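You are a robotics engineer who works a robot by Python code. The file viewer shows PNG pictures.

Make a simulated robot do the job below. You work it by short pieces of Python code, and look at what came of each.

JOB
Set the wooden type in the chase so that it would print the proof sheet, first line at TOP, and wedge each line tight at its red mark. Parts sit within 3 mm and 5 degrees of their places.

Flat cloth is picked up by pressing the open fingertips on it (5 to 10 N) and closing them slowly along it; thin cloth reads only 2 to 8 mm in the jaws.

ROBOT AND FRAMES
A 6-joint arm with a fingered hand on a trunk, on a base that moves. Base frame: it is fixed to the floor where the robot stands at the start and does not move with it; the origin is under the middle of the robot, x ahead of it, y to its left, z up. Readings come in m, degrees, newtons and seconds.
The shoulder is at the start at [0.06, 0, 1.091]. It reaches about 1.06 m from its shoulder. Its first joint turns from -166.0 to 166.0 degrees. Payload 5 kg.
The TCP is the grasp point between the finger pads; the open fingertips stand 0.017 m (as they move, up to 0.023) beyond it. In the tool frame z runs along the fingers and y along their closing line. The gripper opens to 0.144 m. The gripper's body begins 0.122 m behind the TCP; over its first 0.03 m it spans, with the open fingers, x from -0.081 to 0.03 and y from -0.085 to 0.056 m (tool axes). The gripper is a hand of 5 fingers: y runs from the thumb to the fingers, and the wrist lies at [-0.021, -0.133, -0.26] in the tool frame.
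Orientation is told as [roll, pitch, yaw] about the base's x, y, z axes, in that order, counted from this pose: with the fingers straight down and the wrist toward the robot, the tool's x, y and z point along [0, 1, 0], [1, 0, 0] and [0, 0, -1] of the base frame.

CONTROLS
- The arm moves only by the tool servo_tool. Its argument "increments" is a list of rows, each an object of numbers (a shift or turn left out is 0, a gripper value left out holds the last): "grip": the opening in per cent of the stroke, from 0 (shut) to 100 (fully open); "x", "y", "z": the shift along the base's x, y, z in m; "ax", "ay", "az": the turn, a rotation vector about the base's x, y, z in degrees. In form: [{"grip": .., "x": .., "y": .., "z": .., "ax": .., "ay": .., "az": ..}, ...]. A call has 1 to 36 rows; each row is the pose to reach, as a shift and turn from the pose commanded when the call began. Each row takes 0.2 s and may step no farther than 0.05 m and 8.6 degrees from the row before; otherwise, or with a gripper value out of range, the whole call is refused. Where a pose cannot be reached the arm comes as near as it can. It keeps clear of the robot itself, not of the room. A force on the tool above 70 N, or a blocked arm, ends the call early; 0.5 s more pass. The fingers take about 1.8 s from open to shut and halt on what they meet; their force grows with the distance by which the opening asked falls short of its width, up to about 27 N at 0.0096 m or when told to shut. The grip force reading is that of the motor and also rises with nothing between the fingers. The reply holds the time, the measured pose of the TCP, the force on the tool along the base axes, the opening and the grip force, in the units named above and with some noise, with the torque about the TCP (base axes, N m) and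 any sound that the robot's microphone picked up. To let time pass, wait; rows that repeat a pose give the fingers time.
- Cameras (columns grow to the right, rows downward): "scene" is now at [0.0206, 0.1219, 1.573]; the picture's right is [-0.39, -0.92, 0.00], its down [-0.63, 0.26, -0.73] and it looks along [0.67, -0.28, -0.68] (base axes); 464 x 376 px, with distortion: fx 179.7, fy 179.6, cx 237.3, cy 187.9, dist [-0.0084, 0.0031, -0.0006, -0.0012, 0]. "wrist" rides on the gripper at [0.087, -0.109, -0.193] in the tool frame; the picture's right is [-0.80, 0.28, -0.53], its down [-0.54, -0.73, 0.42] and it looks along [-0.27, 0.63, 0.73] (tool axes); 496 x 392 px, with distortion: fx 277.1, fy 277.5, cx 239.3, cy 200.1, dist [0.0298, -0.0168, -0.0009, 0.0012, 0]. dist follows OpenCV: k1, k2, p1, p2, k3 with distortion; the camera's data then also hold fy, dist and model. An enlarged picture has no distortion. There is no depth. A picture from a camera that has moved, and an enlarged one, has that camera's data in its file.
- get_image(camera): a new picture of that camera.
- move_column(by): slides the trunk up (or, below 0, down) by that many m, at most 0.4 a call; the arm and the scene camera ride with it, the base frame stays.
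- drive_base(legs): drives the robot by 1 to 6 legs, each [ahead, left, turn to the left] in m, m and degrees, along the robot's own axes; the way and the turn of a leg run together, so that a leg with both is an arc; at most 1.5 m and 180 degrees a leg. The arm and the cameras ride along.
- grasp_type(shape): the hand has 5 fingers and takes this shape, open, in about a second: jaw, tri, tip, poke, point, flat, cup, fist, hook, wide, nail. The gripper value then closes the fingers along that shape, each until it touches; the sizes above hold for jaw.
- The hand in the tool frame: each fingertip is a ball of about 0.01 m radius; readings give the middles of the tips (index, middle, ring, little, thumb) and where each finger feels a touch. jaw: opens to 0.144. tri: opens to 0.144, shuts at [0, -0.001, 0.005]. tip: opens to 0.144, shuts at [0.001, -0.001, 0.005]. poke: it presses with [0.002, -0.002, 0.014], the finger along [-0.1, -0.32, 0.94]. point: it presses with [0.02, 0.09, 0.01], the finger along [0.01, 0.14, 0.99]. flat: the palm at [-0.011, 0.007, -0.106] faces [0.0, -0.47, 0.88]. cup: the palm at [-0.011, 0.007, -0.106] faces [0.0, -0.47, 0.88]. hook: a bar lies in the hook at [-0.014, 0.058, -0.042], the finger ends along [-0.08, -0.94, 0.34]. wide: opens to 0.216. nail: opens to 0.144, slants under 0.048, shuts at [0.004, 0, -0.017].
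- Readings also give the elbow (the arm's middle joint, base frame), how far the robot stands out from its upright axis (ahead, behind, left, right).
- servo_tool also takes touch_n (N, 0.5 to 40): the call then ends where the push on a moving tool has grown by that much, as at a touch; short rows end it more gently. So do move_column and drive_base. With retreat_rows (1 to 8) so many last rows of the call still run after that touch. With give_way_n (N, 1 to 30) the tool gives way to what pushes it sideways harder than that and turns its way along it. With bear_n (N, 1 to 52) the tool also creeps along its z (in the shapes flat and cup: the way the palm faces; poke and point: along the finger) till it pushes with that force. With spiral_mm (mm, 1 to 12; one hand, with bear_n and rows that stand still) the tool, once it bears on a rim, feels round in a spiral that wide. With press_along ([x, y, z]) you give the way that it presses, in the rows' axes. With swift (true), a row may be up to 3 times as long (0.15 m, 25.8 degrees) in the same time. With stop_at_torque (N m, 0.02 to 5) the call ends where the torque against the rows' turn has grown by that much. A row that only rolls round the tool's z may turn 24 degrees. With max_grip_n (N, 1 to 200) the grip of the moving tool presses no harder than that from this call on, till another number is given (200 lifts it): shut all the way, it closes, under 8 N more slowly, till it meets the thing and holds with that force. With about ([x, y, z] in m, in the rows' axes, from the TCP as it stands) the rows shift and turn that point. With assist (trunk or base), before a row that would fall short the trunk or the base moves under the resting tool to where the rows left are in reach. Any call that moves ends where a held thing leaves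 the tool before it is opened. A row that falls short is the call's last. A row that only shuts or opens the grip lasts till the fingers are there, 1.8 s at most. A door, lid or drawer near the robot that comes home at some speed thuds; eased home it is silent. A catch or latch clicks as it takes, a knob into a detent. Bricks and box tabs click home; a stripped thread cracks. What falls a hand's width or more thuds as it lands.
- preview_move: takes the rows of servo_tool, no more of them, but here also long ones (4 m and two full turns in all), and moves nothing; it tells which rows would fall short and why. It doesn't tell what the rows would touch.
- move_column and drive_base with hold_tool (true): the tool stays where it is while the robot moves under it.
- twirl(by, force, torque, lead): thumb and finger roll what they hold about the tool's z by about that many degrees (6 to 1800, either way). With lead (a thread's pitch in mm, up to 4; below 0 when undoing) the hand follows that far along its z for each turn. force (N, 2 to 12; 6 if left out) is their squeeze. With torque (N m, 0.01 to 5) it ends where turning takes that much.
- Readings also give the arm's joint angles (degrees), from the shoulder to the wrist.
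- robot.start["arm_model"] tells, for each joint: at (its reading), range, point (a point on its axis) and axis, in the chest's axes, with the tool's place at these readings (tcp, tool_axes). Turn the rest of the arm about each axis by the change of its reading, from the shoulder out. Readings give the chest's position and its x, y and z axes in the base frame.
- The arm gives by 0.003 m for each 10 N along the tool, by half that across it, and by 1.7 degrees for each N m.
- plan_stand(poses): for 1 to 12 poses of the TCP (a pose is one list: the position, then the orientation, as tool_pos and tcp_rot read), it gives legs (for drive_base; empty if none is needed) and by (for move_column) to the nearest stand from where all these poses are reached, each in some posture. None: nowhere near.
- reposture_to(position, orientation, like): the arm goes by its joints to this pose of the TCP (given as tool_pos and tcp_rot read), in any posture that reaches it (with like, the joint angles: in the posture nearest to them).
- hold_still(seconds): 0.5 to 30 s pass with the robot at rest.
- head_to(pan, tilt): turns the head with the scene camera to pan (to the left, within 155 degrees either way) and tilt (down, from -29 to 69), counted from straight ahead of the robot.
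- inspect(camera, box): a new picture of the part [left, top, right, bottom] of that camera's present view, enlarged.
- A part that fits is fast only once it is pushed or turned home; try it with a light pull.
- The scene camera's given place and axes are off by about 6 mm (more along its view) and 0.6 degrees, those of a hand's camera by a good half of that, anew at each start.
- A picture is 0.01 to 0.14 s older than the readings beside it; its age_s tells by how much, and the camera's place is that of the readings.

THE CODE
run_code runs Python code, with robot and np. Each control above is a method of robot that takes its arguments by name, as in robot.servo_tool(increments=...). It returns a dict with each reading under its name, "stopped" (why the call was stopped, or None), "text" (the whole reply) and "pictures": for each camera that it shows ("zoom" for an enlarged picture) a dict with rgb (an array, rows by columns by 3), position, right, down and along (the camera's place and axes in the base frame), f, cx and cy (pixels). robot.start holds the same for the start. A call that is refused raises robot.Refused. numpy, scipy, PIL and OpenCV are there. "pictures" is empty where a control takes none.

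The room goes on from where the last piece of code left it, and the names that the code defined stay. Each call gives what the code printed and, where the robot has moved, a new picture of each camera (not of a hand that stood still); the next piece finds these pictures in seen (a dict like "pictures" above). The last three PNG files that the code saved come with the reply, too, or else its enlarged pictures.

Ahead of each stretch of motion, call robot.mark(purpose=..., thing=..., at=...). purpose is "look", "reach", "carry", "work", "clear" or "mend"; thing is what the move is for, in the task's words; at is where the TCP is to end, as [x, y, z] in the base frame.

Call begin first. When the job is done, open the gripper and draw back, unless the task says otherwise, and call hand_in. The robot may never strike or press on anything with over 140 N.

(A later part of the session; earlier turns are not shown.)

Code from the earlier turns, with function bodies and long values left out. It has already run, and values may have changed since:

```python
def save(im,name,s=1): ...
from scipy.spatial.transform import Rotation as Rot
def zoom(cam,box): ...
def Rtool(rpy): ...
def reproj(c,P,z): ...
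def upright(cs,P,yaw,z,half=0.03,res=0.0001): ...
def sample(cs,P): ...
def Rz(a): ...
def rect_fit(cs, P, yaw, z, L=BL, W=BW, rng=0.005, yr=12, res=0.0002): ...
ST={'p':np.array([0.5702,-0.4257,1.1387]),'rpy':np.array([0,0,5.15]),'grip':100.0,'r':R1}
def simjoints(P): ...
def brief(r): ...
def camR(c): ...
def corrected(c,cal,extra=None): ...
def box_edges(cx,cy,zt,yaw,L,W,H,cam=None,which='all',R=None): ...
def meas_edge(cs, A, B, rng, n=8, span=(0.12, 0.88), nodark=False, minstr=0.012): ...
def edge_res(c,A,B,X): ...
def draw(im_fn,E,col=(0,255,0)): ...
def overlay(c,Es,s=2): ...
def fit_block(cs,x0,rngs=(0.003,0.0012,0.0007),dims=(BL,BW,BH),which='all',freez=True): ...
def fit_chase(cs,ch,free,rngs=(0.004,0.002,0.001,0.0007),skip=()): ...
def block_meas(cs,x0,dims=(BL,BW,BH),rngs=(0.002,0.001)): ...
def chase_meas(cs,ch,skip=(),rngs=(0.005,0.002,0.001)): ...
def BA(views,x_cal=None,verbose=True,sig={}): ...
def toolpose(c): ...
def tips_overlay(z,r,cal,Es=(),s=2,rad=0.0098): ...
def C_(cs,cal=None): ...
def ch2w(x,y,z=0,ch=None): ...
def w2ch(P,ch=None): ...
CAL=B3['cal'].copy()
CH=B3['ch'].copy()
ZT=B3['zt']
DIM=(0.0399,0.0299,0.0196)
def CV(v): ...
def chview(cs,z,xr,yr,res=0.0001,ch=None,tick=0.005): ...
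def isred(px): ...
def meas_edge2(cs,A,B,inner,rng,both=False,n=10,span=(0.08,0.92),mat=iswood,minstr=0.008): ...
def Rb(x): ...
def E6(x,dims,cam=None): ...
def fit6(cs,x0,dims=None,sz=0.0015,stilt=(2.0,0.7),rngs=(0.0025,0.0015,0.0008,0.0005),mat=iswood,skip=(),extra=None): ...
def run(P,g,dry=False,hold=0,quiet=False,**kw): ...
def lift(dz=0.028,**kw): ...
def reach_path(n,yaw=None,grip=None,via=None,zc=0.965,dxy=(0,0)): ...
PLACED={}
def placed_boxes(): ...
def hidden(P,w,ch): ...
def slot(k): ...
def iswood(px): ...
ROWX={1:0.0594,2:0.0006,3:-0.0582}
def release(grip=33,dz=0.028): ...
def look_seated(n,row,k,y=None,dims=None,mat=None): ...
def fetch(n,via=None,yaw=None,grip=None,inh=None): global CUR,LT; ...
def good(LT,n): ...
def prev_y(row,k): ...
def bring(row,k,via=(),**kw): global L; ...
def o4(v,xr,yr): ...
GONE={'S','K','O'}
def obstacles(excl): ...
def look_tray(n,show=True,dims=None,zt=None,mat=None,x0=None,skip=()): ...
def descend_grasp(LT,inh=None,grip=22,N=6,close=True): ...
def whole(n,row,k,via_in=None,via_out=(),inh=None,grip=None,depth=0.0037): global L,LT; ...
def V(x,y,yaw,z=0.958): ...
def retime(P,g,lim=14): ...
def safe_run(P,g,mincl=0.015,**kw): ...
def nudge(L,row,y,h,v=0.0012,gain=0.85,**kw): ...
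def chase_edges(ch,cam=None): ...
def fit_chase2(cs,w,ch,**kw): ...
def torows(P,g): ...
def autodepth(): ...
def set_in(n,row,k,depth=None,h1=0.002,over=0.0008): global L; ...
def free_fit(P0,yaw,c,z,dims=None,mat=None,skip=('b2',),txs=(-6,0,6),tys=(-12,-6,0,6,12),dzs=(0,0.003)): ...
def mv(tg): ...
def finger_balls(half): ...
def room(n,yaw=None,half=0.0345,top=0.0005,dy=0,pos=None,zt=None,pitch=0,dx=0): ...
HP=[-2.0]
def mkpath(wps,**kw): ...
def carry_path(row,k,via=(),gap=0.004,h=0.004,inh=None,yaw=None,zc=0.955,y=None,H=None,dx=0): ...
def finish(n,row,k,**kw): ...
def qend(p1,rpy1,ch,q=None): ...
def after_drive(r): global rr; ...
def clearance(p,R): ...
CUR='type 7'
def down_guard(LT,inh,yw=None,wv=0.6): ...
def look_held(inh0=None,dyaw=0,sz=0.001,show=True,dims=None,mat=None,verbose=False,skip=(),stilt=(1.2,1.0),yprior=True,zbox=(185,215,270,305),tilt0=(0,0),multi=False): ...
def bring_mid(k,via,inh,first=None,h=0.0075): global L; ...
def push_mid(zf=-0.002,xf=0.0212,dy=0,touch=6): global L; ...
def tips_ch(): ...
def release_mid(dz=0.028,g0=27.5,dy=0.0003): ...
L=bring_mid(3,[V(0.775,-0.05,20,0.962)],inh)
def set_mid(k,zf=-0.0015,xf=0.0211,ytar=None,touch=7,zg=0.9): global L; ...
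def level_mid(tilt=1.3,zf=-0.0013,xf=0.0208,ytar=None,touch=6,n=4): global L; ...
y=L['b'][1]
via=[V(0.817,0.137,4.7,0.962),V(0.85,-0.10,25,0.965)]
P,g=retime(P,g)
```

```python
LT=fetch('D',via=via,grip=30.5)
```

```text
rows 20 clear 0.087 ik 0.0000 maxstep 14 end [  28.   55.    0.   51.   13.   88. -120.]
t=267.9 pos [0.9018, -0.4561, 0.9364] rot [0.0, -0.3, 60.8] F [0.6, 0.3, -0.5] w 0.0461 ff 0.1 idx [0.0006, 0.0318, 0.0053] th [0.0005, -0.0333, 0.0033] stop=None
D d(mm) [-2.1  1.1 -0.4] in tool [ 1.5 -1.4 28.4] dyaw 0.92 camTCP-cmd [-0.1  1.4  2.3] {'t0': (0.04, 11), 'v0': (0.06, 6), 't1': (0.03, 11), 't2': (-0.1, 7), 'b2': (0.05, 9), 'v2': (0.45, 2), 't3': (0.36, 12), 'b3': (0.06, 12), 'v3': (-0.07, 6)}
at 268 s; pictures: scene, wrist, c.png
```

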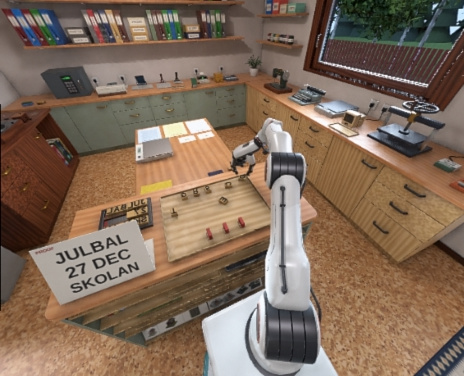

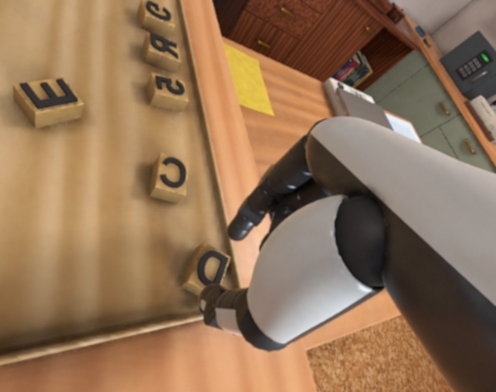

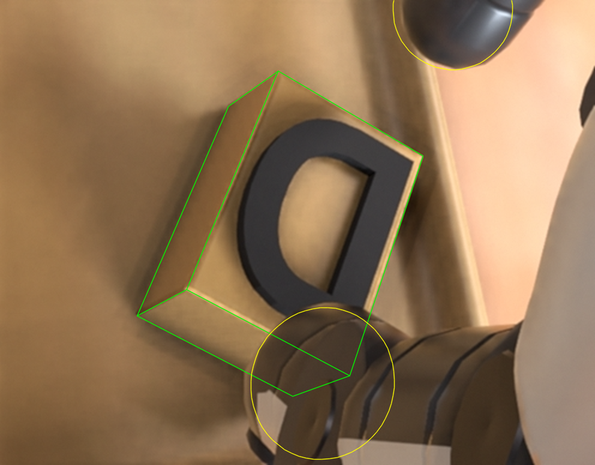

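```python
inh=np.array([-0.0015,-0.0008,0.0013])
r=down_guard(LT,inh)
def chk(x0=None,show=True):
    global inh_m
    z=zoom('wrist',(185,215,270,305));pt,Rt=toolpose(z)
    x,rs=fit6(C_([z]),LT['x'] if x0 is None else x0,sz=0.0007,stilt=(0.5,0.5));inh_m=Rt.T@(x[:3]-pt);print('in tool',(inh_m*1e3).round(1),x[4:].round(1),'TCP z - ZT %.1f %.1f'%((pt[2]-ZT)*1e3,(ST['r']['tool_pos'][2]-ZT)*1e3),rs)
    if show: save(tips_overlay(z,ST['r'],CAL,[E6(x,DIM,z['position'])]),'a.png',0.7)
    return inh_m
m=chk()
if not r['stopped'] and abs(r['contact_force'][2])<2 and -0.0005<m[2]<0.002 and abs(m[1]+0.0008)<0.002:
    P,g=mkpath([(ST['p'],ST['rpy'])],grip=22);r=run(P,g,hold=1,max_grip_n=6);print(r.get('touch'));m=chk()
```

```text
t=269.8 pos [0.8998, -0.457, 0.9107] rot [0.1, -0.3, 61.7] F [0.0, 0.0, 1.2] w 0.0463 ff 0.0 idx [0.0006, 0.0318, 0.0053] th [0.0005, -0.0333, 0.0033] stop=stopped in row 4: the force on the tool changed by as much as was asked; the commanded pose now lies on the row's line, as far along as the tool got
[ 0.8978 -0.4556  0.9081] [None, None, None, None, [-0.0026, -0.0363, 0.0174]]
in tool [-0.1  1.5  3.8] [-0.1 -0.2] TCP z - ZT 3.2 2.4 {'t0': (0.0, 12), 'v0': (0.46, 6), 't1': (0.0, 12), 't2': (-0.13, 12), 'b2': (0.0, 6), 'v2': (0.07, 3), 't3': (0.34, 12), 'b3': (0.05, 12), 'v3': (0.32, 6)}
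at 270 s; pictures: scene, wrist, a.png
```

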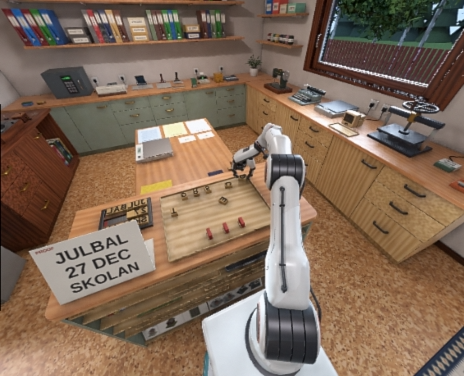

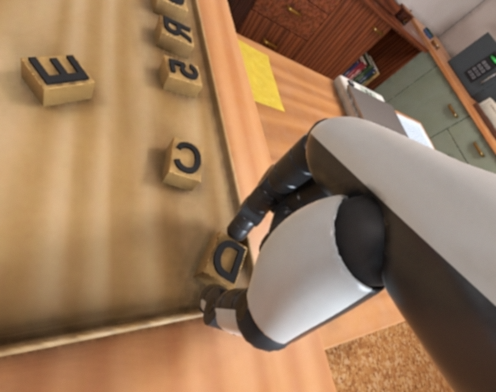

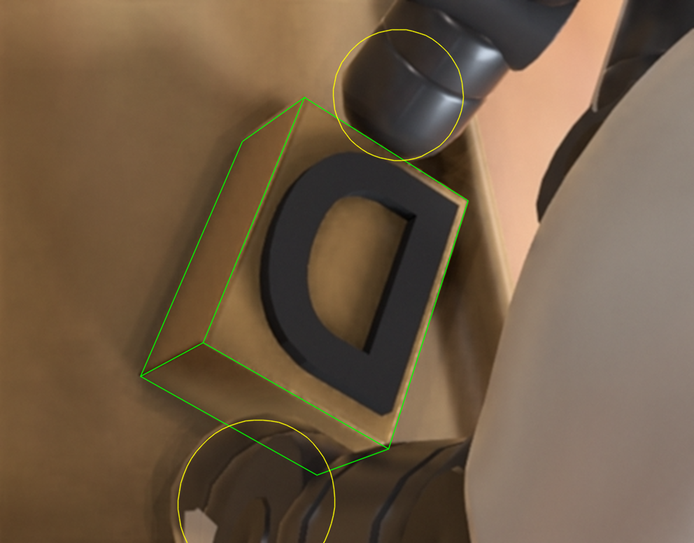

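```python
R_=Rtool(ST['rpy']);tgt=np.array([-0.0017,-0.0025,0.0013]);m_=np.array([m[0],m[1],0.0033])
d=R_@(m_-tgt);p=ST['p'].copy();print(d,p,ST['r']['tool_pos'])
base=p.copy();base[2]=ST['r']['tool_pos'][2]+0.0
P=np.array([np.r_[base+d*[0.6,0.6,0],ST['rpy']],np.r_[base+d*[1,1,0.4],ST['rpy']],np.r_[base+d,ST['rpy']]])
r=run(P,np.full(3,ST['grip']),touch_n=4);print(r.get('touch'));m=chk()
```

```text
[ 0.0005  0.0043 -0.002 ] [ 0.8978 -0.4556  0.9107] [0.8998, -0.457, 0.9107]
t=270.9 pos [0.9003, -0.4532, 0.9094] rot [0.0, 0.0, 61.8] F [1.1, -0.1, 0.6] w 0.0467 ff 0.1 idx [0.0006, 0.0318, 0.0053] th [0.0, -0.0341, 0.0039] stop=None
None
in tool [-1.2 -2.   3. ] [-0.2 -0.1] TCP z - ZT 2.0 1.1 {'t0': (0.05, 12), 'v0': (0.4, 6), 't1': (0.03, 12), 't2': (-0.02, 11), 'b2': (0.03, 6), 'v2': (-0.15, 4), 't3': (0.36, 12), 'b3': (0.07, 12), 'v3': (0.34, 6)}
at 271 s; pictures: scene, wrist, a.png
```

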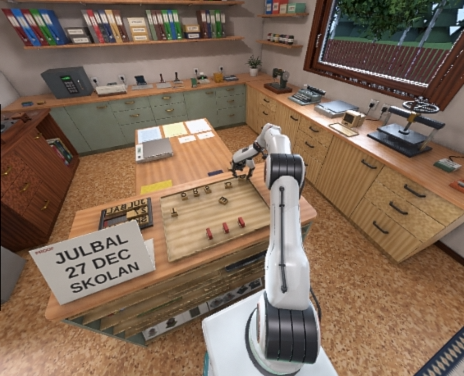

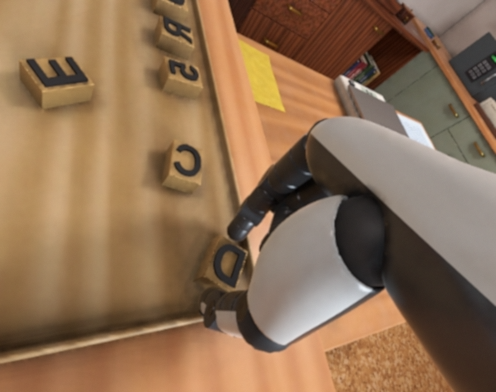

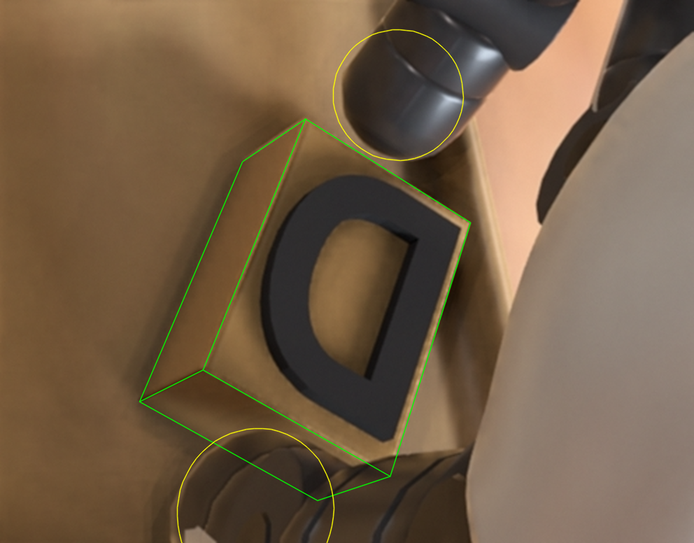

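```python
p=ST['p'].copy()
P=np.array([np.r_[p+[0,0,-0.0009],ST['rpy']],np.r_[p+[0,0,-0.0015],ST['rpy']]])
r=run(P,np.full(2,ST['grip']),touch_n=4);print(r.get('touch'));m=chk()
if not r['stopped'] and abs(r['contact_force'][2])<2.5 and m[2]<0.0023:
    P,g=mkpath([(ST['p'],ST['rpy'])],grip=22);r=run(P,g,hold=1,max_grip_n=6);print(r.get('touch'));m=chk()
```

```text
t=271.6 pos [0.9005, -0.453, 0.9072] rot [0.2, -0.3, 61.6] F [0.0, 0.0, 1.2] w 0.0458 ff 0.1 idx [0.0006, 0.0318, 0.0053] th [-0.0003, -0.0331, 0.004] stop=None
None
in tool [-1.8 -2.5  0.3] [-0.2 -0. ] TCP z - ZT -0.8 -1.1 {'t0': (0.01, 11), 'v0': (0.45, 6), 't1': (0.05, 11), 't2': (-0.15, 12), 'b2': (-0.02, 5), 'v2': (0.51, 1), 't3': (0.36, 12), 'b3': (0.1, 12), 'v3': (0.32, 6)}
t=272.9 pos [0.9005, -0.453, 0.9074] rot [0.1, -0.3, 61.6] F [-0.7, -0.3, -0.7] w 0.0404 ff 6.0 idx [-0.0001, 0.0274, 0.0059] th [0.0002, -0.0291, 0.0038] stop=None
[[-0.0001, 0.0199, 0.0045], None, None, None, [-0.0001, -0.0198, 0.0039]]
in tool [-1.8 -0.6 -0.9] [ 0.4 -0.1] TCP z - ZT -0.6 -0.9 {'t0': (0.02, 12), 'v0': (0.27, 6), 't1': (-0.13, 12), 't2': (-0.07, 5), 'b2': (0.0, 3), 'v2': (0.06, 1), 't3': (0.05, 12), 'b3': (-0.06, 12), 'v3': (0.07, 6)}
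at 273 s; pictures: scene, wrist, a.png
```

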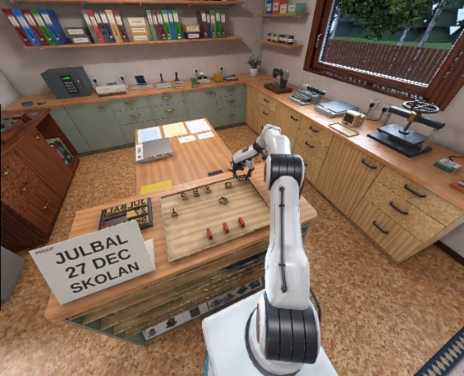

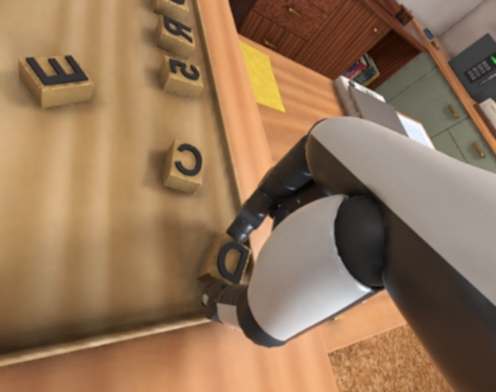

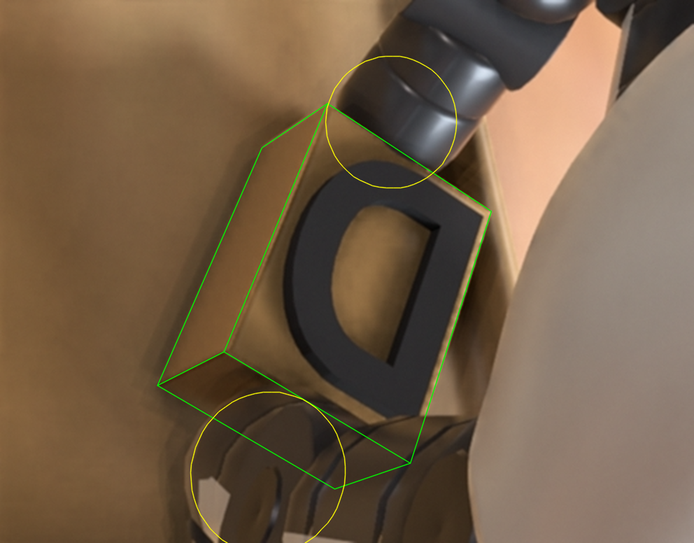

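```python
def bring_mid(k,via,inh,tilt=4.0,first=None,h=0.0075,gap=0.0035):
    global L
    assert ST['r']['grip_width']>0.033 and ST['r']['finger_force']>2.5
    pk=HP[0];HP[0]=pk+tilt;yaw=CH[3];y=prev_y(2,k)+gap
    top=ch2w(ROWX[2]-0.0006*np.sign(tilt),y,h)+Rz(yaw)@Rot.from_euler('y',tilt,degrees=True).apply([0,0,DIM[2]])
    T=top-Rtool([0,HP[0],yaw])@inh+np.array([0,-0.0003,0.0002]);p=ST['p'];zc=0.955
    w=[(np.array([p[0],p[1],zc]) if first is None else first,ST['rpy'].copy())]+list(via)+[(np.array([T[0],T[1],zc]),yaw),(T,yaw)]
    P,g=mkpath(w,blend=0.022)
    robot.mark(purpose='carry',thing=CUR,at=(T-[0,0,0.008]).round(4).tolist())
    safe_run(P,g,mincl=0.011);L=look_held(inh0=inh,tilt0=(0,tilt),verbose=True);tips_ch();return L
GONE.add('D');inh=np.array([-0.0018,-0.0008,-0.0006])
L=bring_mid(4,[V(0.85,-0.10,25,0.962)],inh,tilt=-3.0,gap=0.003)
```

```text
rows 22 clear 0.046 ik 0.0000 maxstep 14 end [-38.  42.   0.  75. -54.  43.  57.]
t=278.4 pos [0.8129, 0.1705, 0.924] rot [-0.2, -3.4, 4.6] F [-0.6, -0.4, 0.2] w 0.0395 ff 6.6 idx [-0.0001, 0.0274, 0.0059] th [-0.0019, -0.0288, 0.0042] stop=None
chase d [-1.2  0.3 -0.2] 0.04 n 99 maxres 0.44 | tool [-1.9 -1.2 -1.9] ym -1.3 tilt [ 0.1 -2.8] yaw in hand 0.48
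  bottom [ 0.96 11.56  9.69] far [20.9 10.7] near [-19.    8.7] yaw 0.71 q 64 {'t0': (0.05, 10), 'v0': (0.14, 6), 't1': (-0.1, 12), 't2': (-0.01, 3), 'b2': (0.29, 4), 't3': (-0.17, 12), 'b3': (-0.05, 12), 'v3': (0.06, 5)}
{'r0a': (-0.05, 7), 'r0b': (0.0, 5), 'r1a': (-0.06, 7), 'r1b': (-0.13, 1), 'oT': (0.01, 9), 'oL': (-0.06, 20), 'iB': (0.09, 13), 'm0R': (-0.44, 3), 'm0L': (0.03, 4), 'm0T': (-0.0, 4), 'm1R': (0.29, 4), 'm1L': (0.09, 4), 'm1T': (-0.01, 4), 'm2R': (0.32, 4), 'm2L': (0.04, 4), 'm2T': (-0.14, 4), 'oR': (0.02, 2)}
index [29.  13.4 23.1] d to row1 edge 16.9 thumb [-27.2  11.4  21.6] d to row3 edge 16.1
at 278 s; pictures: scene, wrist, a.png
```

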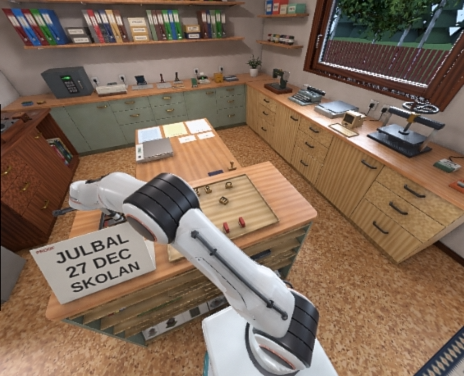

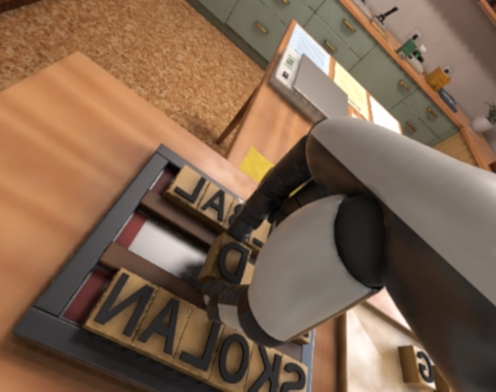

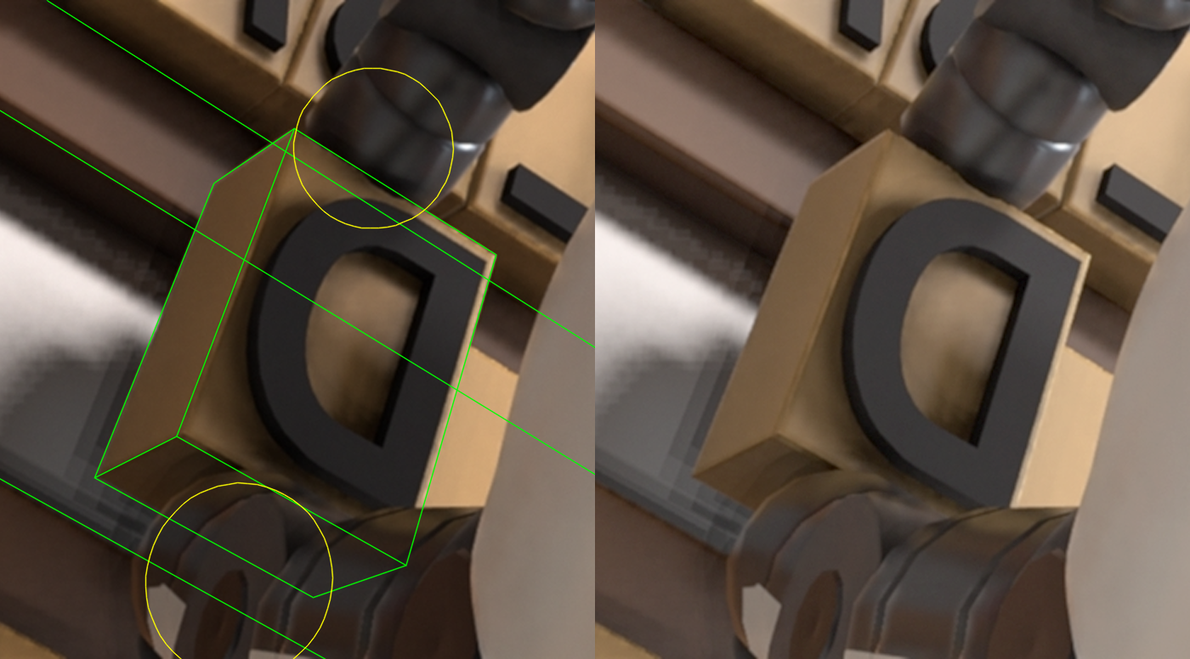

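```python
def blk_corners():
    x=L['x'];R=Rb(x);out={}
    for nm,(a,b) in dict(FL=(1,1),NL=(-1,1),FR=(1,-1),NR=(-1,-1)).items():
        out[nm]=(w2ch(x[:3]+R@np.array([a*DIM[0]/2,b*DIM[1]/2,-DIM[2]]),L['c'])*1e3).round(1).tolist()
    print(out);return out
def move_blk(b,tx,ty,n=5,touch=6,zg=0.8,yawfix=0.7,xyfirst=1.4,dry=False):
    """bring the held block's bottom centre to b (chase frame) with tilts tx,ty"""
    global L
    R=Rz(CH[3]);p=ST['p'].copy();rp=ST['rpy'].copy();piv=ch2w(*L['b'],L['c']);arm=L['pt']-piv
    off=0.5*(np.array(ST['r']['tool_pos'])+L['pt'])-p;d=np.array(b)-L['b'];dr=np.array([tx-L['x'][4],ty-L['x'][5],-L['yaw']*yawfix]);Ps=[]
    for s in 0.5-0.5*np.cos(np.pi*np.arange(1,n+1)/n):
        s2=min(1,xyfirst*s);o=rp+dr*s2;Rr=Rtool(o)@Rtool(rp).T
        Ps.append(np.r_[p+Rr@arm-arm+R@(d*[s2,s2,s])+[0,0,zg*min(0,off[2])*s],o])
    print('offset',(off*1e3).round(1),'d',(d*1e3).round(1),dr.round(1))
    if dry: return run(np.array(Ps),np.full(n,ST['grip']),dry=True)
    r=run(np.array(Ps),np.full(n,ST['grip']),touch_n=touch);HP[0]=float(ST['rpy'][1]);print(r.get('touch'),'arm offset',((np.array(r['tool_pos'])-ST['p'])*1e3).round(1))
    L=look_held(inh0=L['inh'],dyaw=L['dyaw'],tilt0=(tx,ty),stilt=(2,1.5),verbose=False);tips_ch();blk_corners()
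if move_blk([0.0006,0.0093,0.0033],-9,-0.7,dry=True): move_blk([0.0006,0.0093,0.0033],-9,-0.7,n=6)
```

```text
offset [0.1 0.4 0.6] d [-0.4 -2.3 -6.4] [-9.1  2.1 -0.5]
rows 5 clear 0.047 ikerr 0.0000 maxstep [1. 3. 0. 5. 2. 6. 4.] end [-40.  48.   0.  65. -57.  58.  46.] min j6 43.0
every row is in reach
offset [0.1 0.4 0.6] d [-0.4 -2.3 -6.4] [-9.1  2.1 -0.5]
t=280.1 pos [0.8128, 0.17, 0.9178] rot [-9.0, -1.1, 4.3] F [0.2, -0.2, -0.5] w 0.0395 ff 5.8 idx [-0.0001, 0.0274, 0.0059] th [-0.0019, -0.0288, 0.0042] stop=None
[[-0.0001, 0.0205, 0.0049], None, None, None, [-0.0008, -0.0207, 0.004]] arm offset [ 0.7 -1.4  1.5]
chase d [-0.3 -0.4  0.4] 0.11 n 92 maxres 0.69 | tool [-1.5 -1.3 -2.3] ym -1.3 tilt [-7.6  0.3] yaw in hand -0.24
  bottom [-1.07  8.63  4.65] far [18.9  4.5] near [-21.    4.8] yaw -0.53 q 58 {'t2': (0.38, 7), 'b2': (0.33, 4)}
index [28.  11.2 16.3] d to row1 edge 13.1 thumb [-28.3  10.   17.2] d to row3 edge 12.3
{'FL': [19.0, 23.3, 2.6], 'NL': [-20.9, 23.6, 2.8], 'FR': [18.8, -6.4, 6.5], 'NR': [-21.1, -6.0, 6.7]}
at 280 s; pictures: scene, wrist, a.png
```

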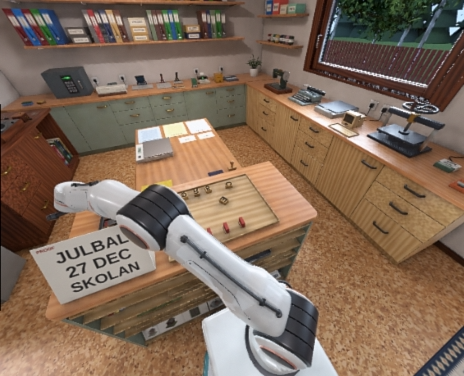

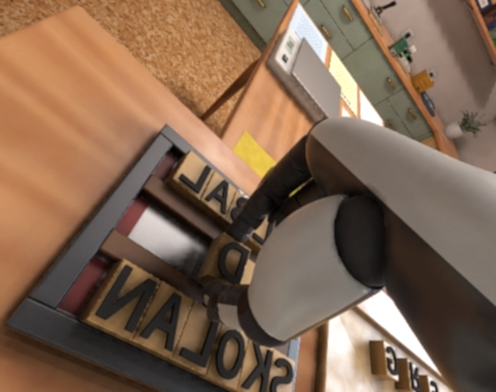

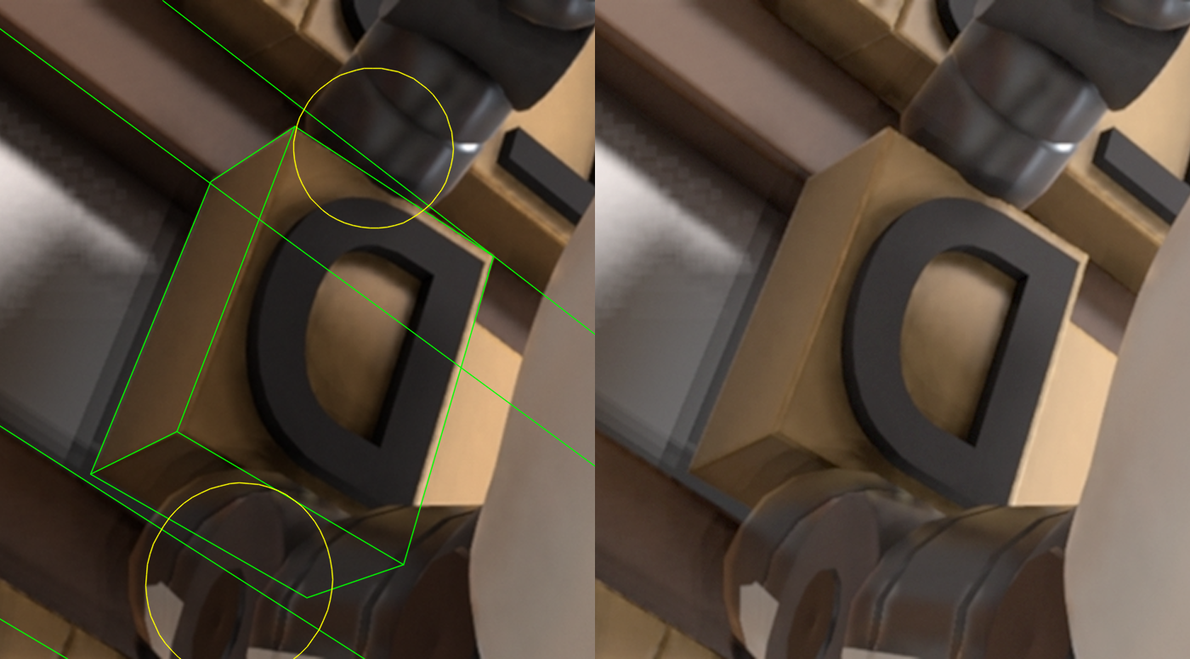

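```python
move_blk([0.0005,0.0087,0.0029],-8.5,-0.2,n=3,yawfix=0.5)
```

```text
offset [-0.2 -1.3  1.8] d [ 1.6  0.1 -1.8] [-0.9 -0.5  0.3]
t=281.0 pos [0.8139, 0.1708, 0.9155] rot [-10.1, -1.7, 4.1] F [-1.3, -1.6, 1.8] w 0.0390 ff 6.2 idx [-0.0001, 0.0274, 0.0059] th [-0.0019, -0.0288, 0.0042] stop=None
[[0.0004, 0.0194, 0.0049], None, None, None, [-0.0007, -0.0202, 0.0043]] arm offset [ 0.4 -1.   1. ]
chase d [0.2 0.9 0.5] 0.09 n 88 maxres 0.19 | tool [-2.  -1.5 -2. ] ym -1.3 tilt [-7.6  0. ] yaw in hand -0.32
  bottom [1.   7.71 2.01] far [21.  2.] near [-18.9   2. ] yaw -0.71 q 69 {}
index [30.2 10.6 14.3] d to row1 edge 10.2 thumb [-26.    9.5  14.5] d to row3 edge 13.1
{'FL': [21.1, 22.3, 0.0], 'NL': [-18.8, 22.8, 0.0], 'FR': [20.8, -7.4, 4.0], 'NR': [-19.1, -6.9, 4.0]}
at 281 s; pictures: scene, wrist, a.png
```

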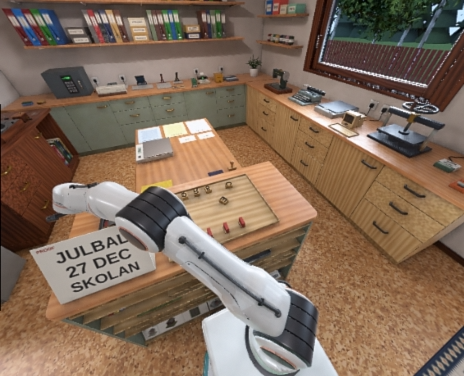

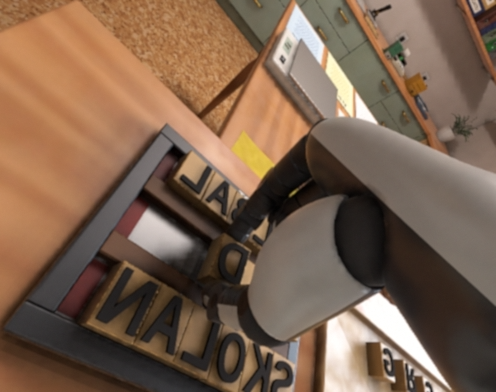

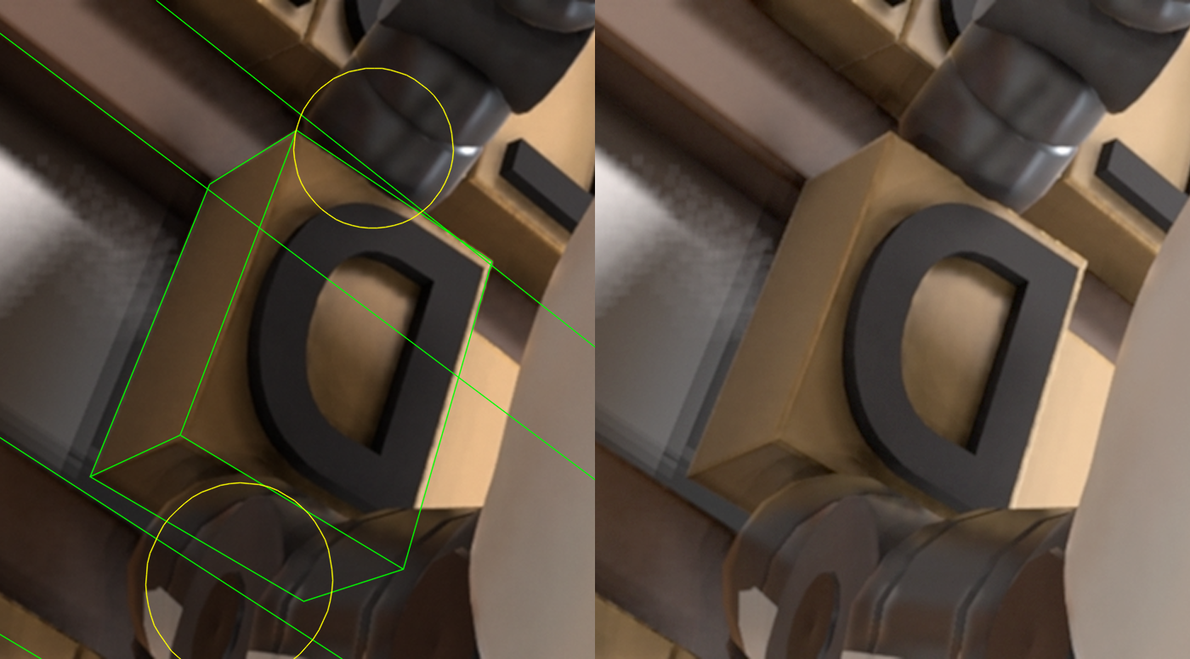

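```python
move_blk([0.0001,0.0082,0.0004],L['x'][4]-1.0,0.0,n=4,yawfix=0.7,xyfirst=3)
```

```text
offset [ 0.3 -0.8  1.4] d [-0.9  0.5 -1.6] [-1.  -0.   0.5]
t=282.3 pos [0.813, 0.1706, 0.9129] rot [-10.9, -1.9, 4.7] F [-1.0, -0.1, 2.4] w 0.0385 ff 6.4 idx [0.0007, 0.0269, 0.0049] th [0.0001, -0.0289, 0.0039] stop=None
[[0.0014, 0.0208, 0.0048], None, None, None, [0.002, -0.0243, 0.0084]] arm offset [ 0.5 -1.9  0.1]
chase d [-0.4 -0.1  0. ] 0.00 n 89 maxres 0.22 | tool [-1.4 -1.5 -2.8] ym -1.6 tilt [-7.3 -0.9] yaw in hand -0.12
  bottom [0.95 8.76 0.46] far [20.9  0.8] near [-19.    0.1] yaw 0.10 q 32 {'t2': (0.42, 4)}
index [29.3 12.  12.9] d to row1 edge 10.6 thumb [-26.6  11.4  12.1] d to row3 edge 11.9
{'FL': [20.9, 23.6, -1.1], 'NL': [-19.0, 23.6, -1.8], 'FR': [20.9, -6.0, 2.7], 'NR': [-19.0, -6.1, 2.0]}
at 282 s; pictures: scene, wrist, a.png
```

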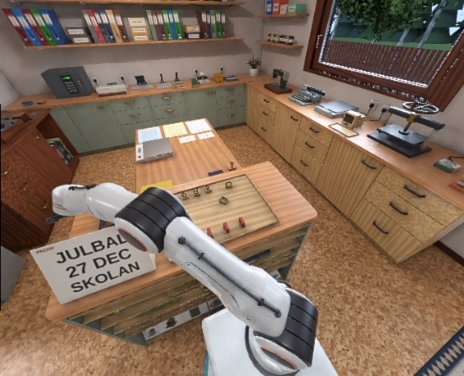

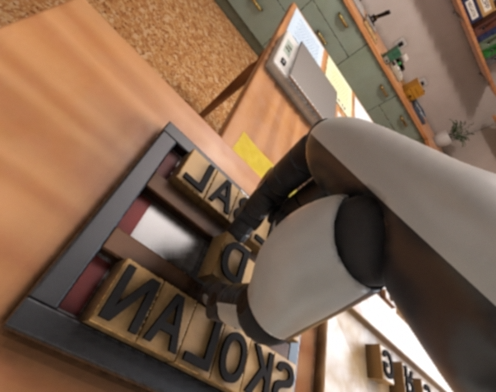

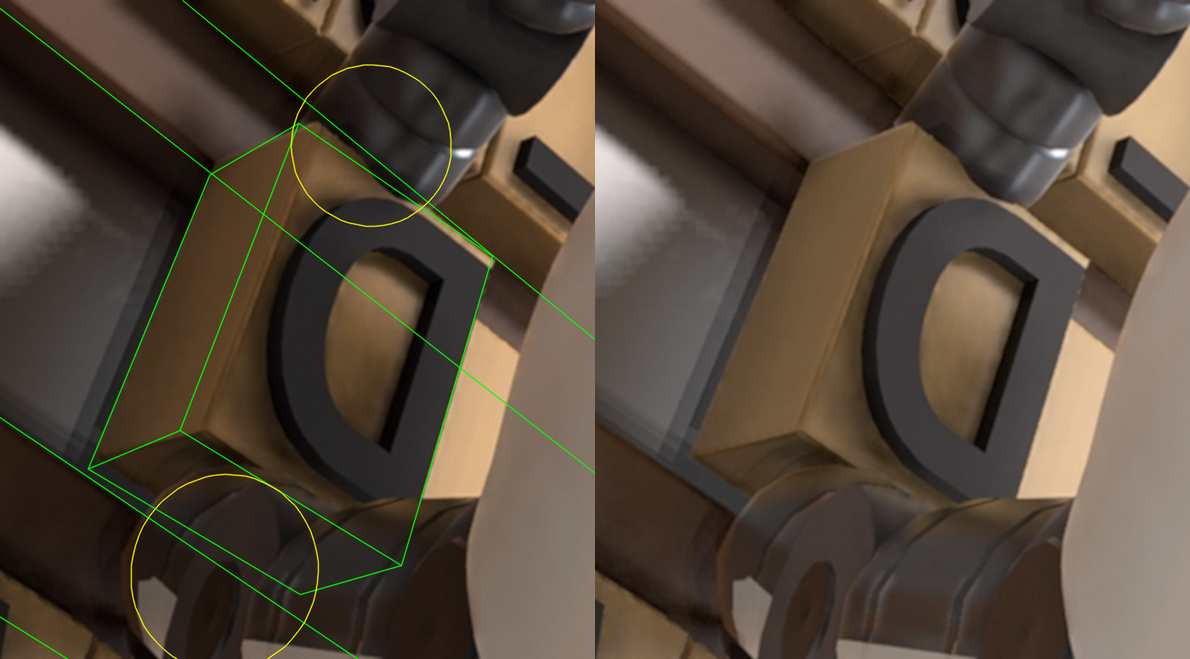

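```python
L=look_held(inh0=np.array([-0.002,-0.0015,-0.0025]),dyaw=0,tilt0=(0,0),stilt=(5,2),multi=True,verbose=True);tips_ch();blk_corners()
z=zoom('wrist',(180,220,245,300));save((255*(z['rgb']/255.)**0.6).astype(np.uint8),'b.png',2)
```

```text
chase d [-0.4 -0.1  0. ] 0.01 n 89 maxres 0.13 | tool [-2.9 -1.2 -3.5] ym -1.6 tilt [ 0.8 -1.1] yaw in hand -0.05
  bottom [ 1.23 10.23  1.26] far [21.2  1.6] near [-18.7   0.9] yaw 0.16 q 54 {'t0': (0.07, 8), 'v0': (-0.03, 6), 't1': (-0.42, 2), 't2': (-0.04, 6), 'b2': (0.11, 4), 't3': (-0.01, 12), 'b3': (-0.0, 12), 'v3': (-0.07, 6)}
{'r0a': (-0.07, 7), 'r0b': (0.04, 8), 'r1a': (-0.01, 7), 'r1b': (-0.08, 1), 'oT': (0.04, 9), 'iB': (0.08, 13), 'm0R': (-0.13, 4), 'm0T': (-0.06, 4), 'm1R': (0.08, 4), 'm1T': (-0.02, 4), 'm2R': (0.03, 4), 'm2T': (-0.08, 4), 'iL': (-0.06, 20)}
index [29.3 12.  12.9] d to row1 edge 10.6 thumb [-26.5  11.4  12.1] d to row3 edge 11.9
{'FL': [21.1, 25.2, 1.9], 'NL': [-18.8, 25.1, 1.1], 'FR': [21.2, -4.7, 1.4], 'NR': [-18.7, -4.8, 0.7]}
at 282 s; pictures: a.png, b.png
```

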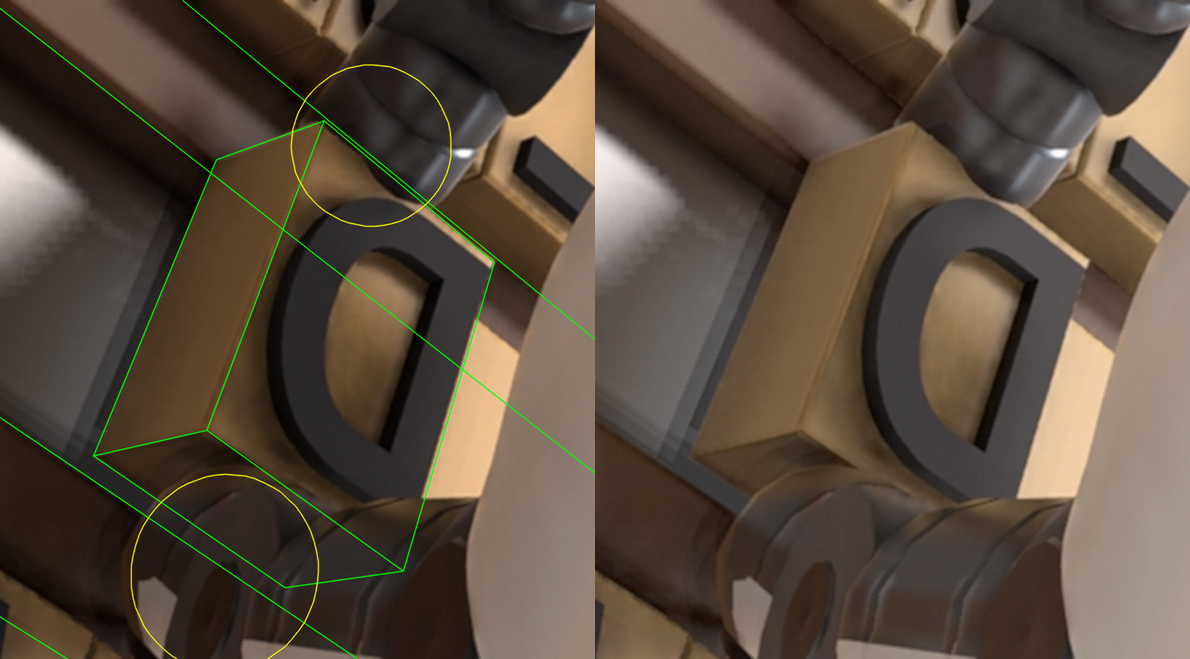

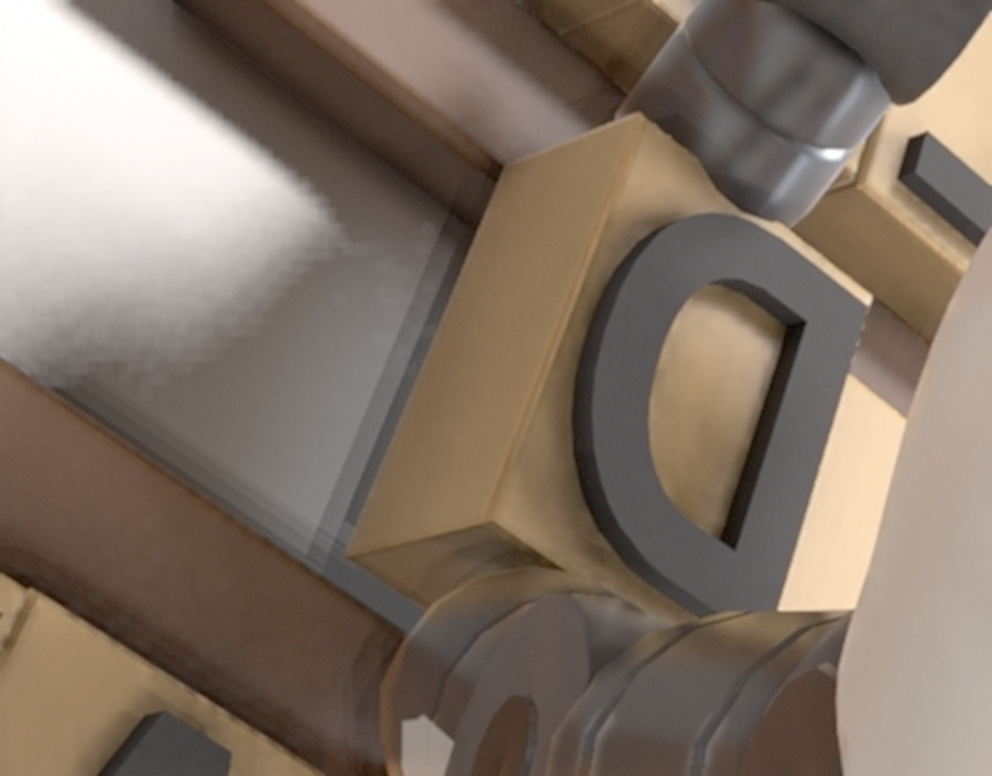

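```python
def corner(x,a,b,c): return w2ch(x[:3]+Rb(x)@np.array([a*DIM[0]/2,b*DIM[1]/2,-DIM[2]]),c)
for zc_ in (0.0,0.001,0.002):
    x0=L['x'].copy();ray=x0[:3]-L['z']['position'];ray/=-ray[2];x0[:3]+=ray*(0.0019-zc_)
    x,rs=fit6(C_([L['z']]),x0,sz=0.01,stilt=(6,6),extra=lambda y:[(min(corner(y,1,1,L['c'])[2],corner(y,1,-1,L['c'])[2])-zc_)/0.0001])
    print(zc_,x[3:].round(1),[(corner(x,a,b,L['c'])*1e3).round(1).tolist() for a,b in((1,1),(-1,1),(1,-1),(-1,-1))],(L['Rt'].T@(x[:3]-L['pt'])*1e3).round(1),rs)
print(robot.hold_still(seconds=0.6)['text'][:700])
```

```text
0.0 [ 4.1 -1.6 -0.3] [[21.8, 24.2, -0.0], [-18.1, 24.4, -0.2], [21.6, -5.7, 0.8], [-18.3, -5.5, 0.6]] [-2.7 -0.5 -2.5] {'t0': (0.11, 5), 'v0': (-0.03, 6), 't2': (-0.04, 6), 'b2': (0.07, 4), 't3': (-0.01, 12), 'b3': (-0.0, 12), 'v3': (-0.43, 4)}
0.001 [ 4.1 -0.8 -0.3] [[21.3, 24.8, 1.0], [-18.6, 25.0, 0.8], [21.1, -5.1, 1.4], [-18.8, -4.9, 1.2]] [-2.6 -0.9 -3.4] {'t0': (0.33, 4), 'v0': (-0.1, 6), 't2': (-0.13, 5), 'b2': (0.07, 4), 't3': (0.48, 10), 'b3': (-0.0, 12), 'v3': (-0.41, 5)}
0.002 [ 4.5  0.6 -0.9] [[21.0, 25.5, 2.3], [-18.9, 25.5, 1.7], [21.0, -4.4, 2.0], [-18.9, -4.4, 1.4]] [-2.6 -1.3 -4.2] {'t0': (-0.07, 4), 'v0': (-0.21, 6), 't2': (-0.04, 5), 'b2': (-0.02, 4), 't3': (0.0, 10), 'b3': (0.0, 12), 'v3': (-0.22, 6)}
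time: 282.9
tool_pos: [0.813, 0.1706, 0.9129]
tcp_rot: [-10.9, -1.9, 4.7]
contact_force: [-1.3, 0.4, 2.9]
mean force: [-1.25, -0.11, 2.65]
wrist_torque: [0.0, 0.09, 0.02]
grip_width: 0.0385
finger_force: 6.4
shape: tip
fingertips: [[0.0007, 0.0269, 0.0049], [-0.0122, -0.0044, -0.0844], [-0.035, -0.0055, -0.0931], [-0.0525, -0.0081, -0.1001], [0.0001, -0.0289, 0.0039]]
touch: [[0.0018, 0.0214, 0.0052], -, -, -, [0.002, -0.0248, 0.0089]]
joint angles: [-40.7, 48.8, 0.0, 64.3, -58.9, 58.3, 46.0]
elbow: [0.3951, -0.0957, 1.2945]
trunk travel left (down, up): [-0.5, 0.09]
robot x, y, heading: [0.1305, -0.3111, 5.2]
stands out: [0.786, 0.319, 0.564, 0.319]
chest position: [0.1319, -0.3104, 1.0902]
at 283 s; pictures: scene, wrist
```

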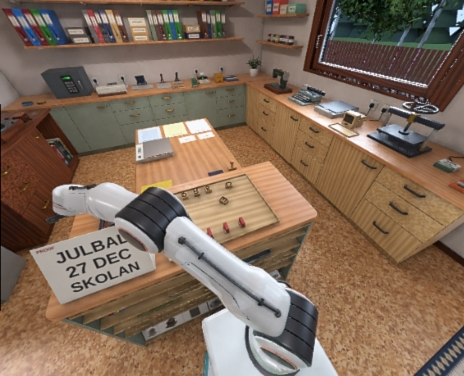

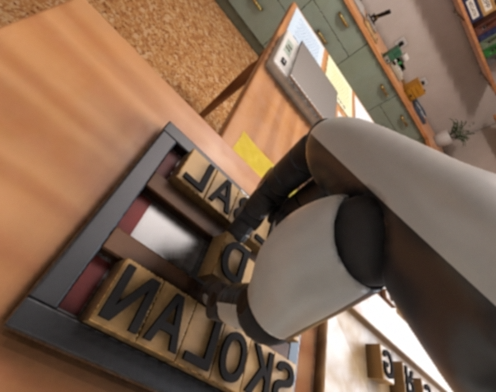

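```python
def setL(x):
    c=L['c'];E=E6(x,DIM);L['x']=x;L['b']=w2ch(x[:3]-Rb(x)@[0,0,DIM[2]],c);L['F']=w2ch((E['b0'][0]+E['b0'][1])/2,c);L['N']=w2ch((E['b2'][0]+E['b2'][1])/2,c)
    L['yaw']=x[3]-c[3];L['inh']=L['Rt'].T@(x[:3]-L['pt'])
x0=L['x'].copy();ray=x0[:3]-L['z']['position'];ray/=-ray[2];x0[:3]+=ray*0.0019
x,rs=fit6(C_([L['z']]),x0,sz=0.01,stilt=(6,6),extra=lambda y:[(min(corner(y,1,1,L['c'])[2],corner(y,1,-1,L['c'])[2]))/0.0001]);setL(x);blk_corners()
def move_blk(b,tx,ty,n=5,touch=6,zg=0.8,yawfix=0.7,xyfirst=1.4,zfirst=1.0,dry=False,sz=0.0005):
    global L
    R=Rz(CH[3]);p=ST['p'].copy();rp=ST['rpy'].copy();piv=ch2w(*L['b'],L['c']);arm=L['pt']-piv
    off=0.5*(np.array(ST['r']['tool_pos'])+L['pt'])-p;d=np.array(b)-L['b'];dr=np.array([tx-L['x'][4],ty-L['x'][5],-L['yaw']*yawfix]);Ps=[]
    for s in 0.5-0.5*np.cos(np.pi*np.arange(1,n+1)/n):
        s2=min(1,xyfirst*s);s3=min(1,zfirst*s);o=rp+dr*s2;Rr=Rtool(o)@Rtool(rp).T
        Ps.append(np.r_[p+Rr@arm-arm+R@(d*[s2,s2,s3])+[0,0,zg*min(0,off[2])*s],o])
    print('offset',(off*1e3).round(1),'d',(d*1e3).round(1),dr.round(1))
    if dry: return run(np.array(Ps),np.full(n,ST['grip']),dry=True)
    r=run(np.array(Ps),np.full(n,ST['grip']),**({'touch_n':touch} if touch else {}));HP[0]=float(ST['rpy'][1]);print(r.get('touch'),'arm offset',((np.array(r['tool_pos'])-ST['p'])*1e3).round(1))
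    L=look_held(inh0=L['inh'],dyaw=L['dyaw'],tilt0=(tx,ty),stilt=(3,1.5),sz=sz,verbose=False);tips_ch();blk_corners()
kw=dict(n=5,xyfirst=1.0,zfirst=2.5,touch=None)
if move_blk([0.0005,0.0092,0.0036],-9,0.0,dry=True,**kw): move_blk([0.0005,0.0092,0.0036],-9,0.0,**kw)
```

```text
{'FL': [21.8, 24.2, -0.0], 'NL': [-18.1, 24.4, -0.2], 'FR': [21.6, -5.7, 0.8], 'NR': [-18.3, -5.5, 0.6]}
offset [ 0.3 -2.1  0.4] d [-1.2 -0.2  3.3] [-7.4  0.3  0.2]
rows 5 clear 0.041 ikerr 0.0000 maxstep [1. 2. 0. 3. 2. 3. 2.] end [-43.  55.   0.  55. -64.  70.  38.] min j6 58.0
every row is in reach
offset [ 0.3 -2.1  0.4] d [-1.2 -0.2  3.3] [-7.4  0.3  0.2]
t=284.3 pos [0.811, 0.1725, 0.9161] rot [-18.3, -1.7, 4.8] F [-0.3, 0.0, 0.0] w 0.0380 ff 5.8 idx [0.0007, 0.0269, 0.0049] th [0.0008, -0.029, 0.0032] stop=None
[[0.0014, 0.0211, 0.0045], None, None, None, [0.0008, -0.02, 0.0034]] arm offset [-0.2 -1.9  0.5]
chase d [-0.9  0.4  0.9] 0.01 n 80 maxres 0.33 | tool [-2.2 -1.  -3.7] ym -1.7 tilt [-10.3  -1.6] yaw in hand -0.26
  bottom [-0.09 10.16  4.07] far [19.9  4.6] near [-20.    3.5] yaw 0.08 q 45 {'v3': (0.48, 5)}
index [27.6 13.9 15.1] d to row1 edge 13.0 thumb [-28.4  14.2  15.1] d to row3 edge 11.2
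{'FL': [19.9, 24.9, 2.0], 'NL': [-20.0, 24.8, 0.9], 'FR': [19.8, -4.5, 7.3], 'NR': [-20.1, -4.6, 6.2]}
at 284 s; pictures: scene, wrist, a.png
```

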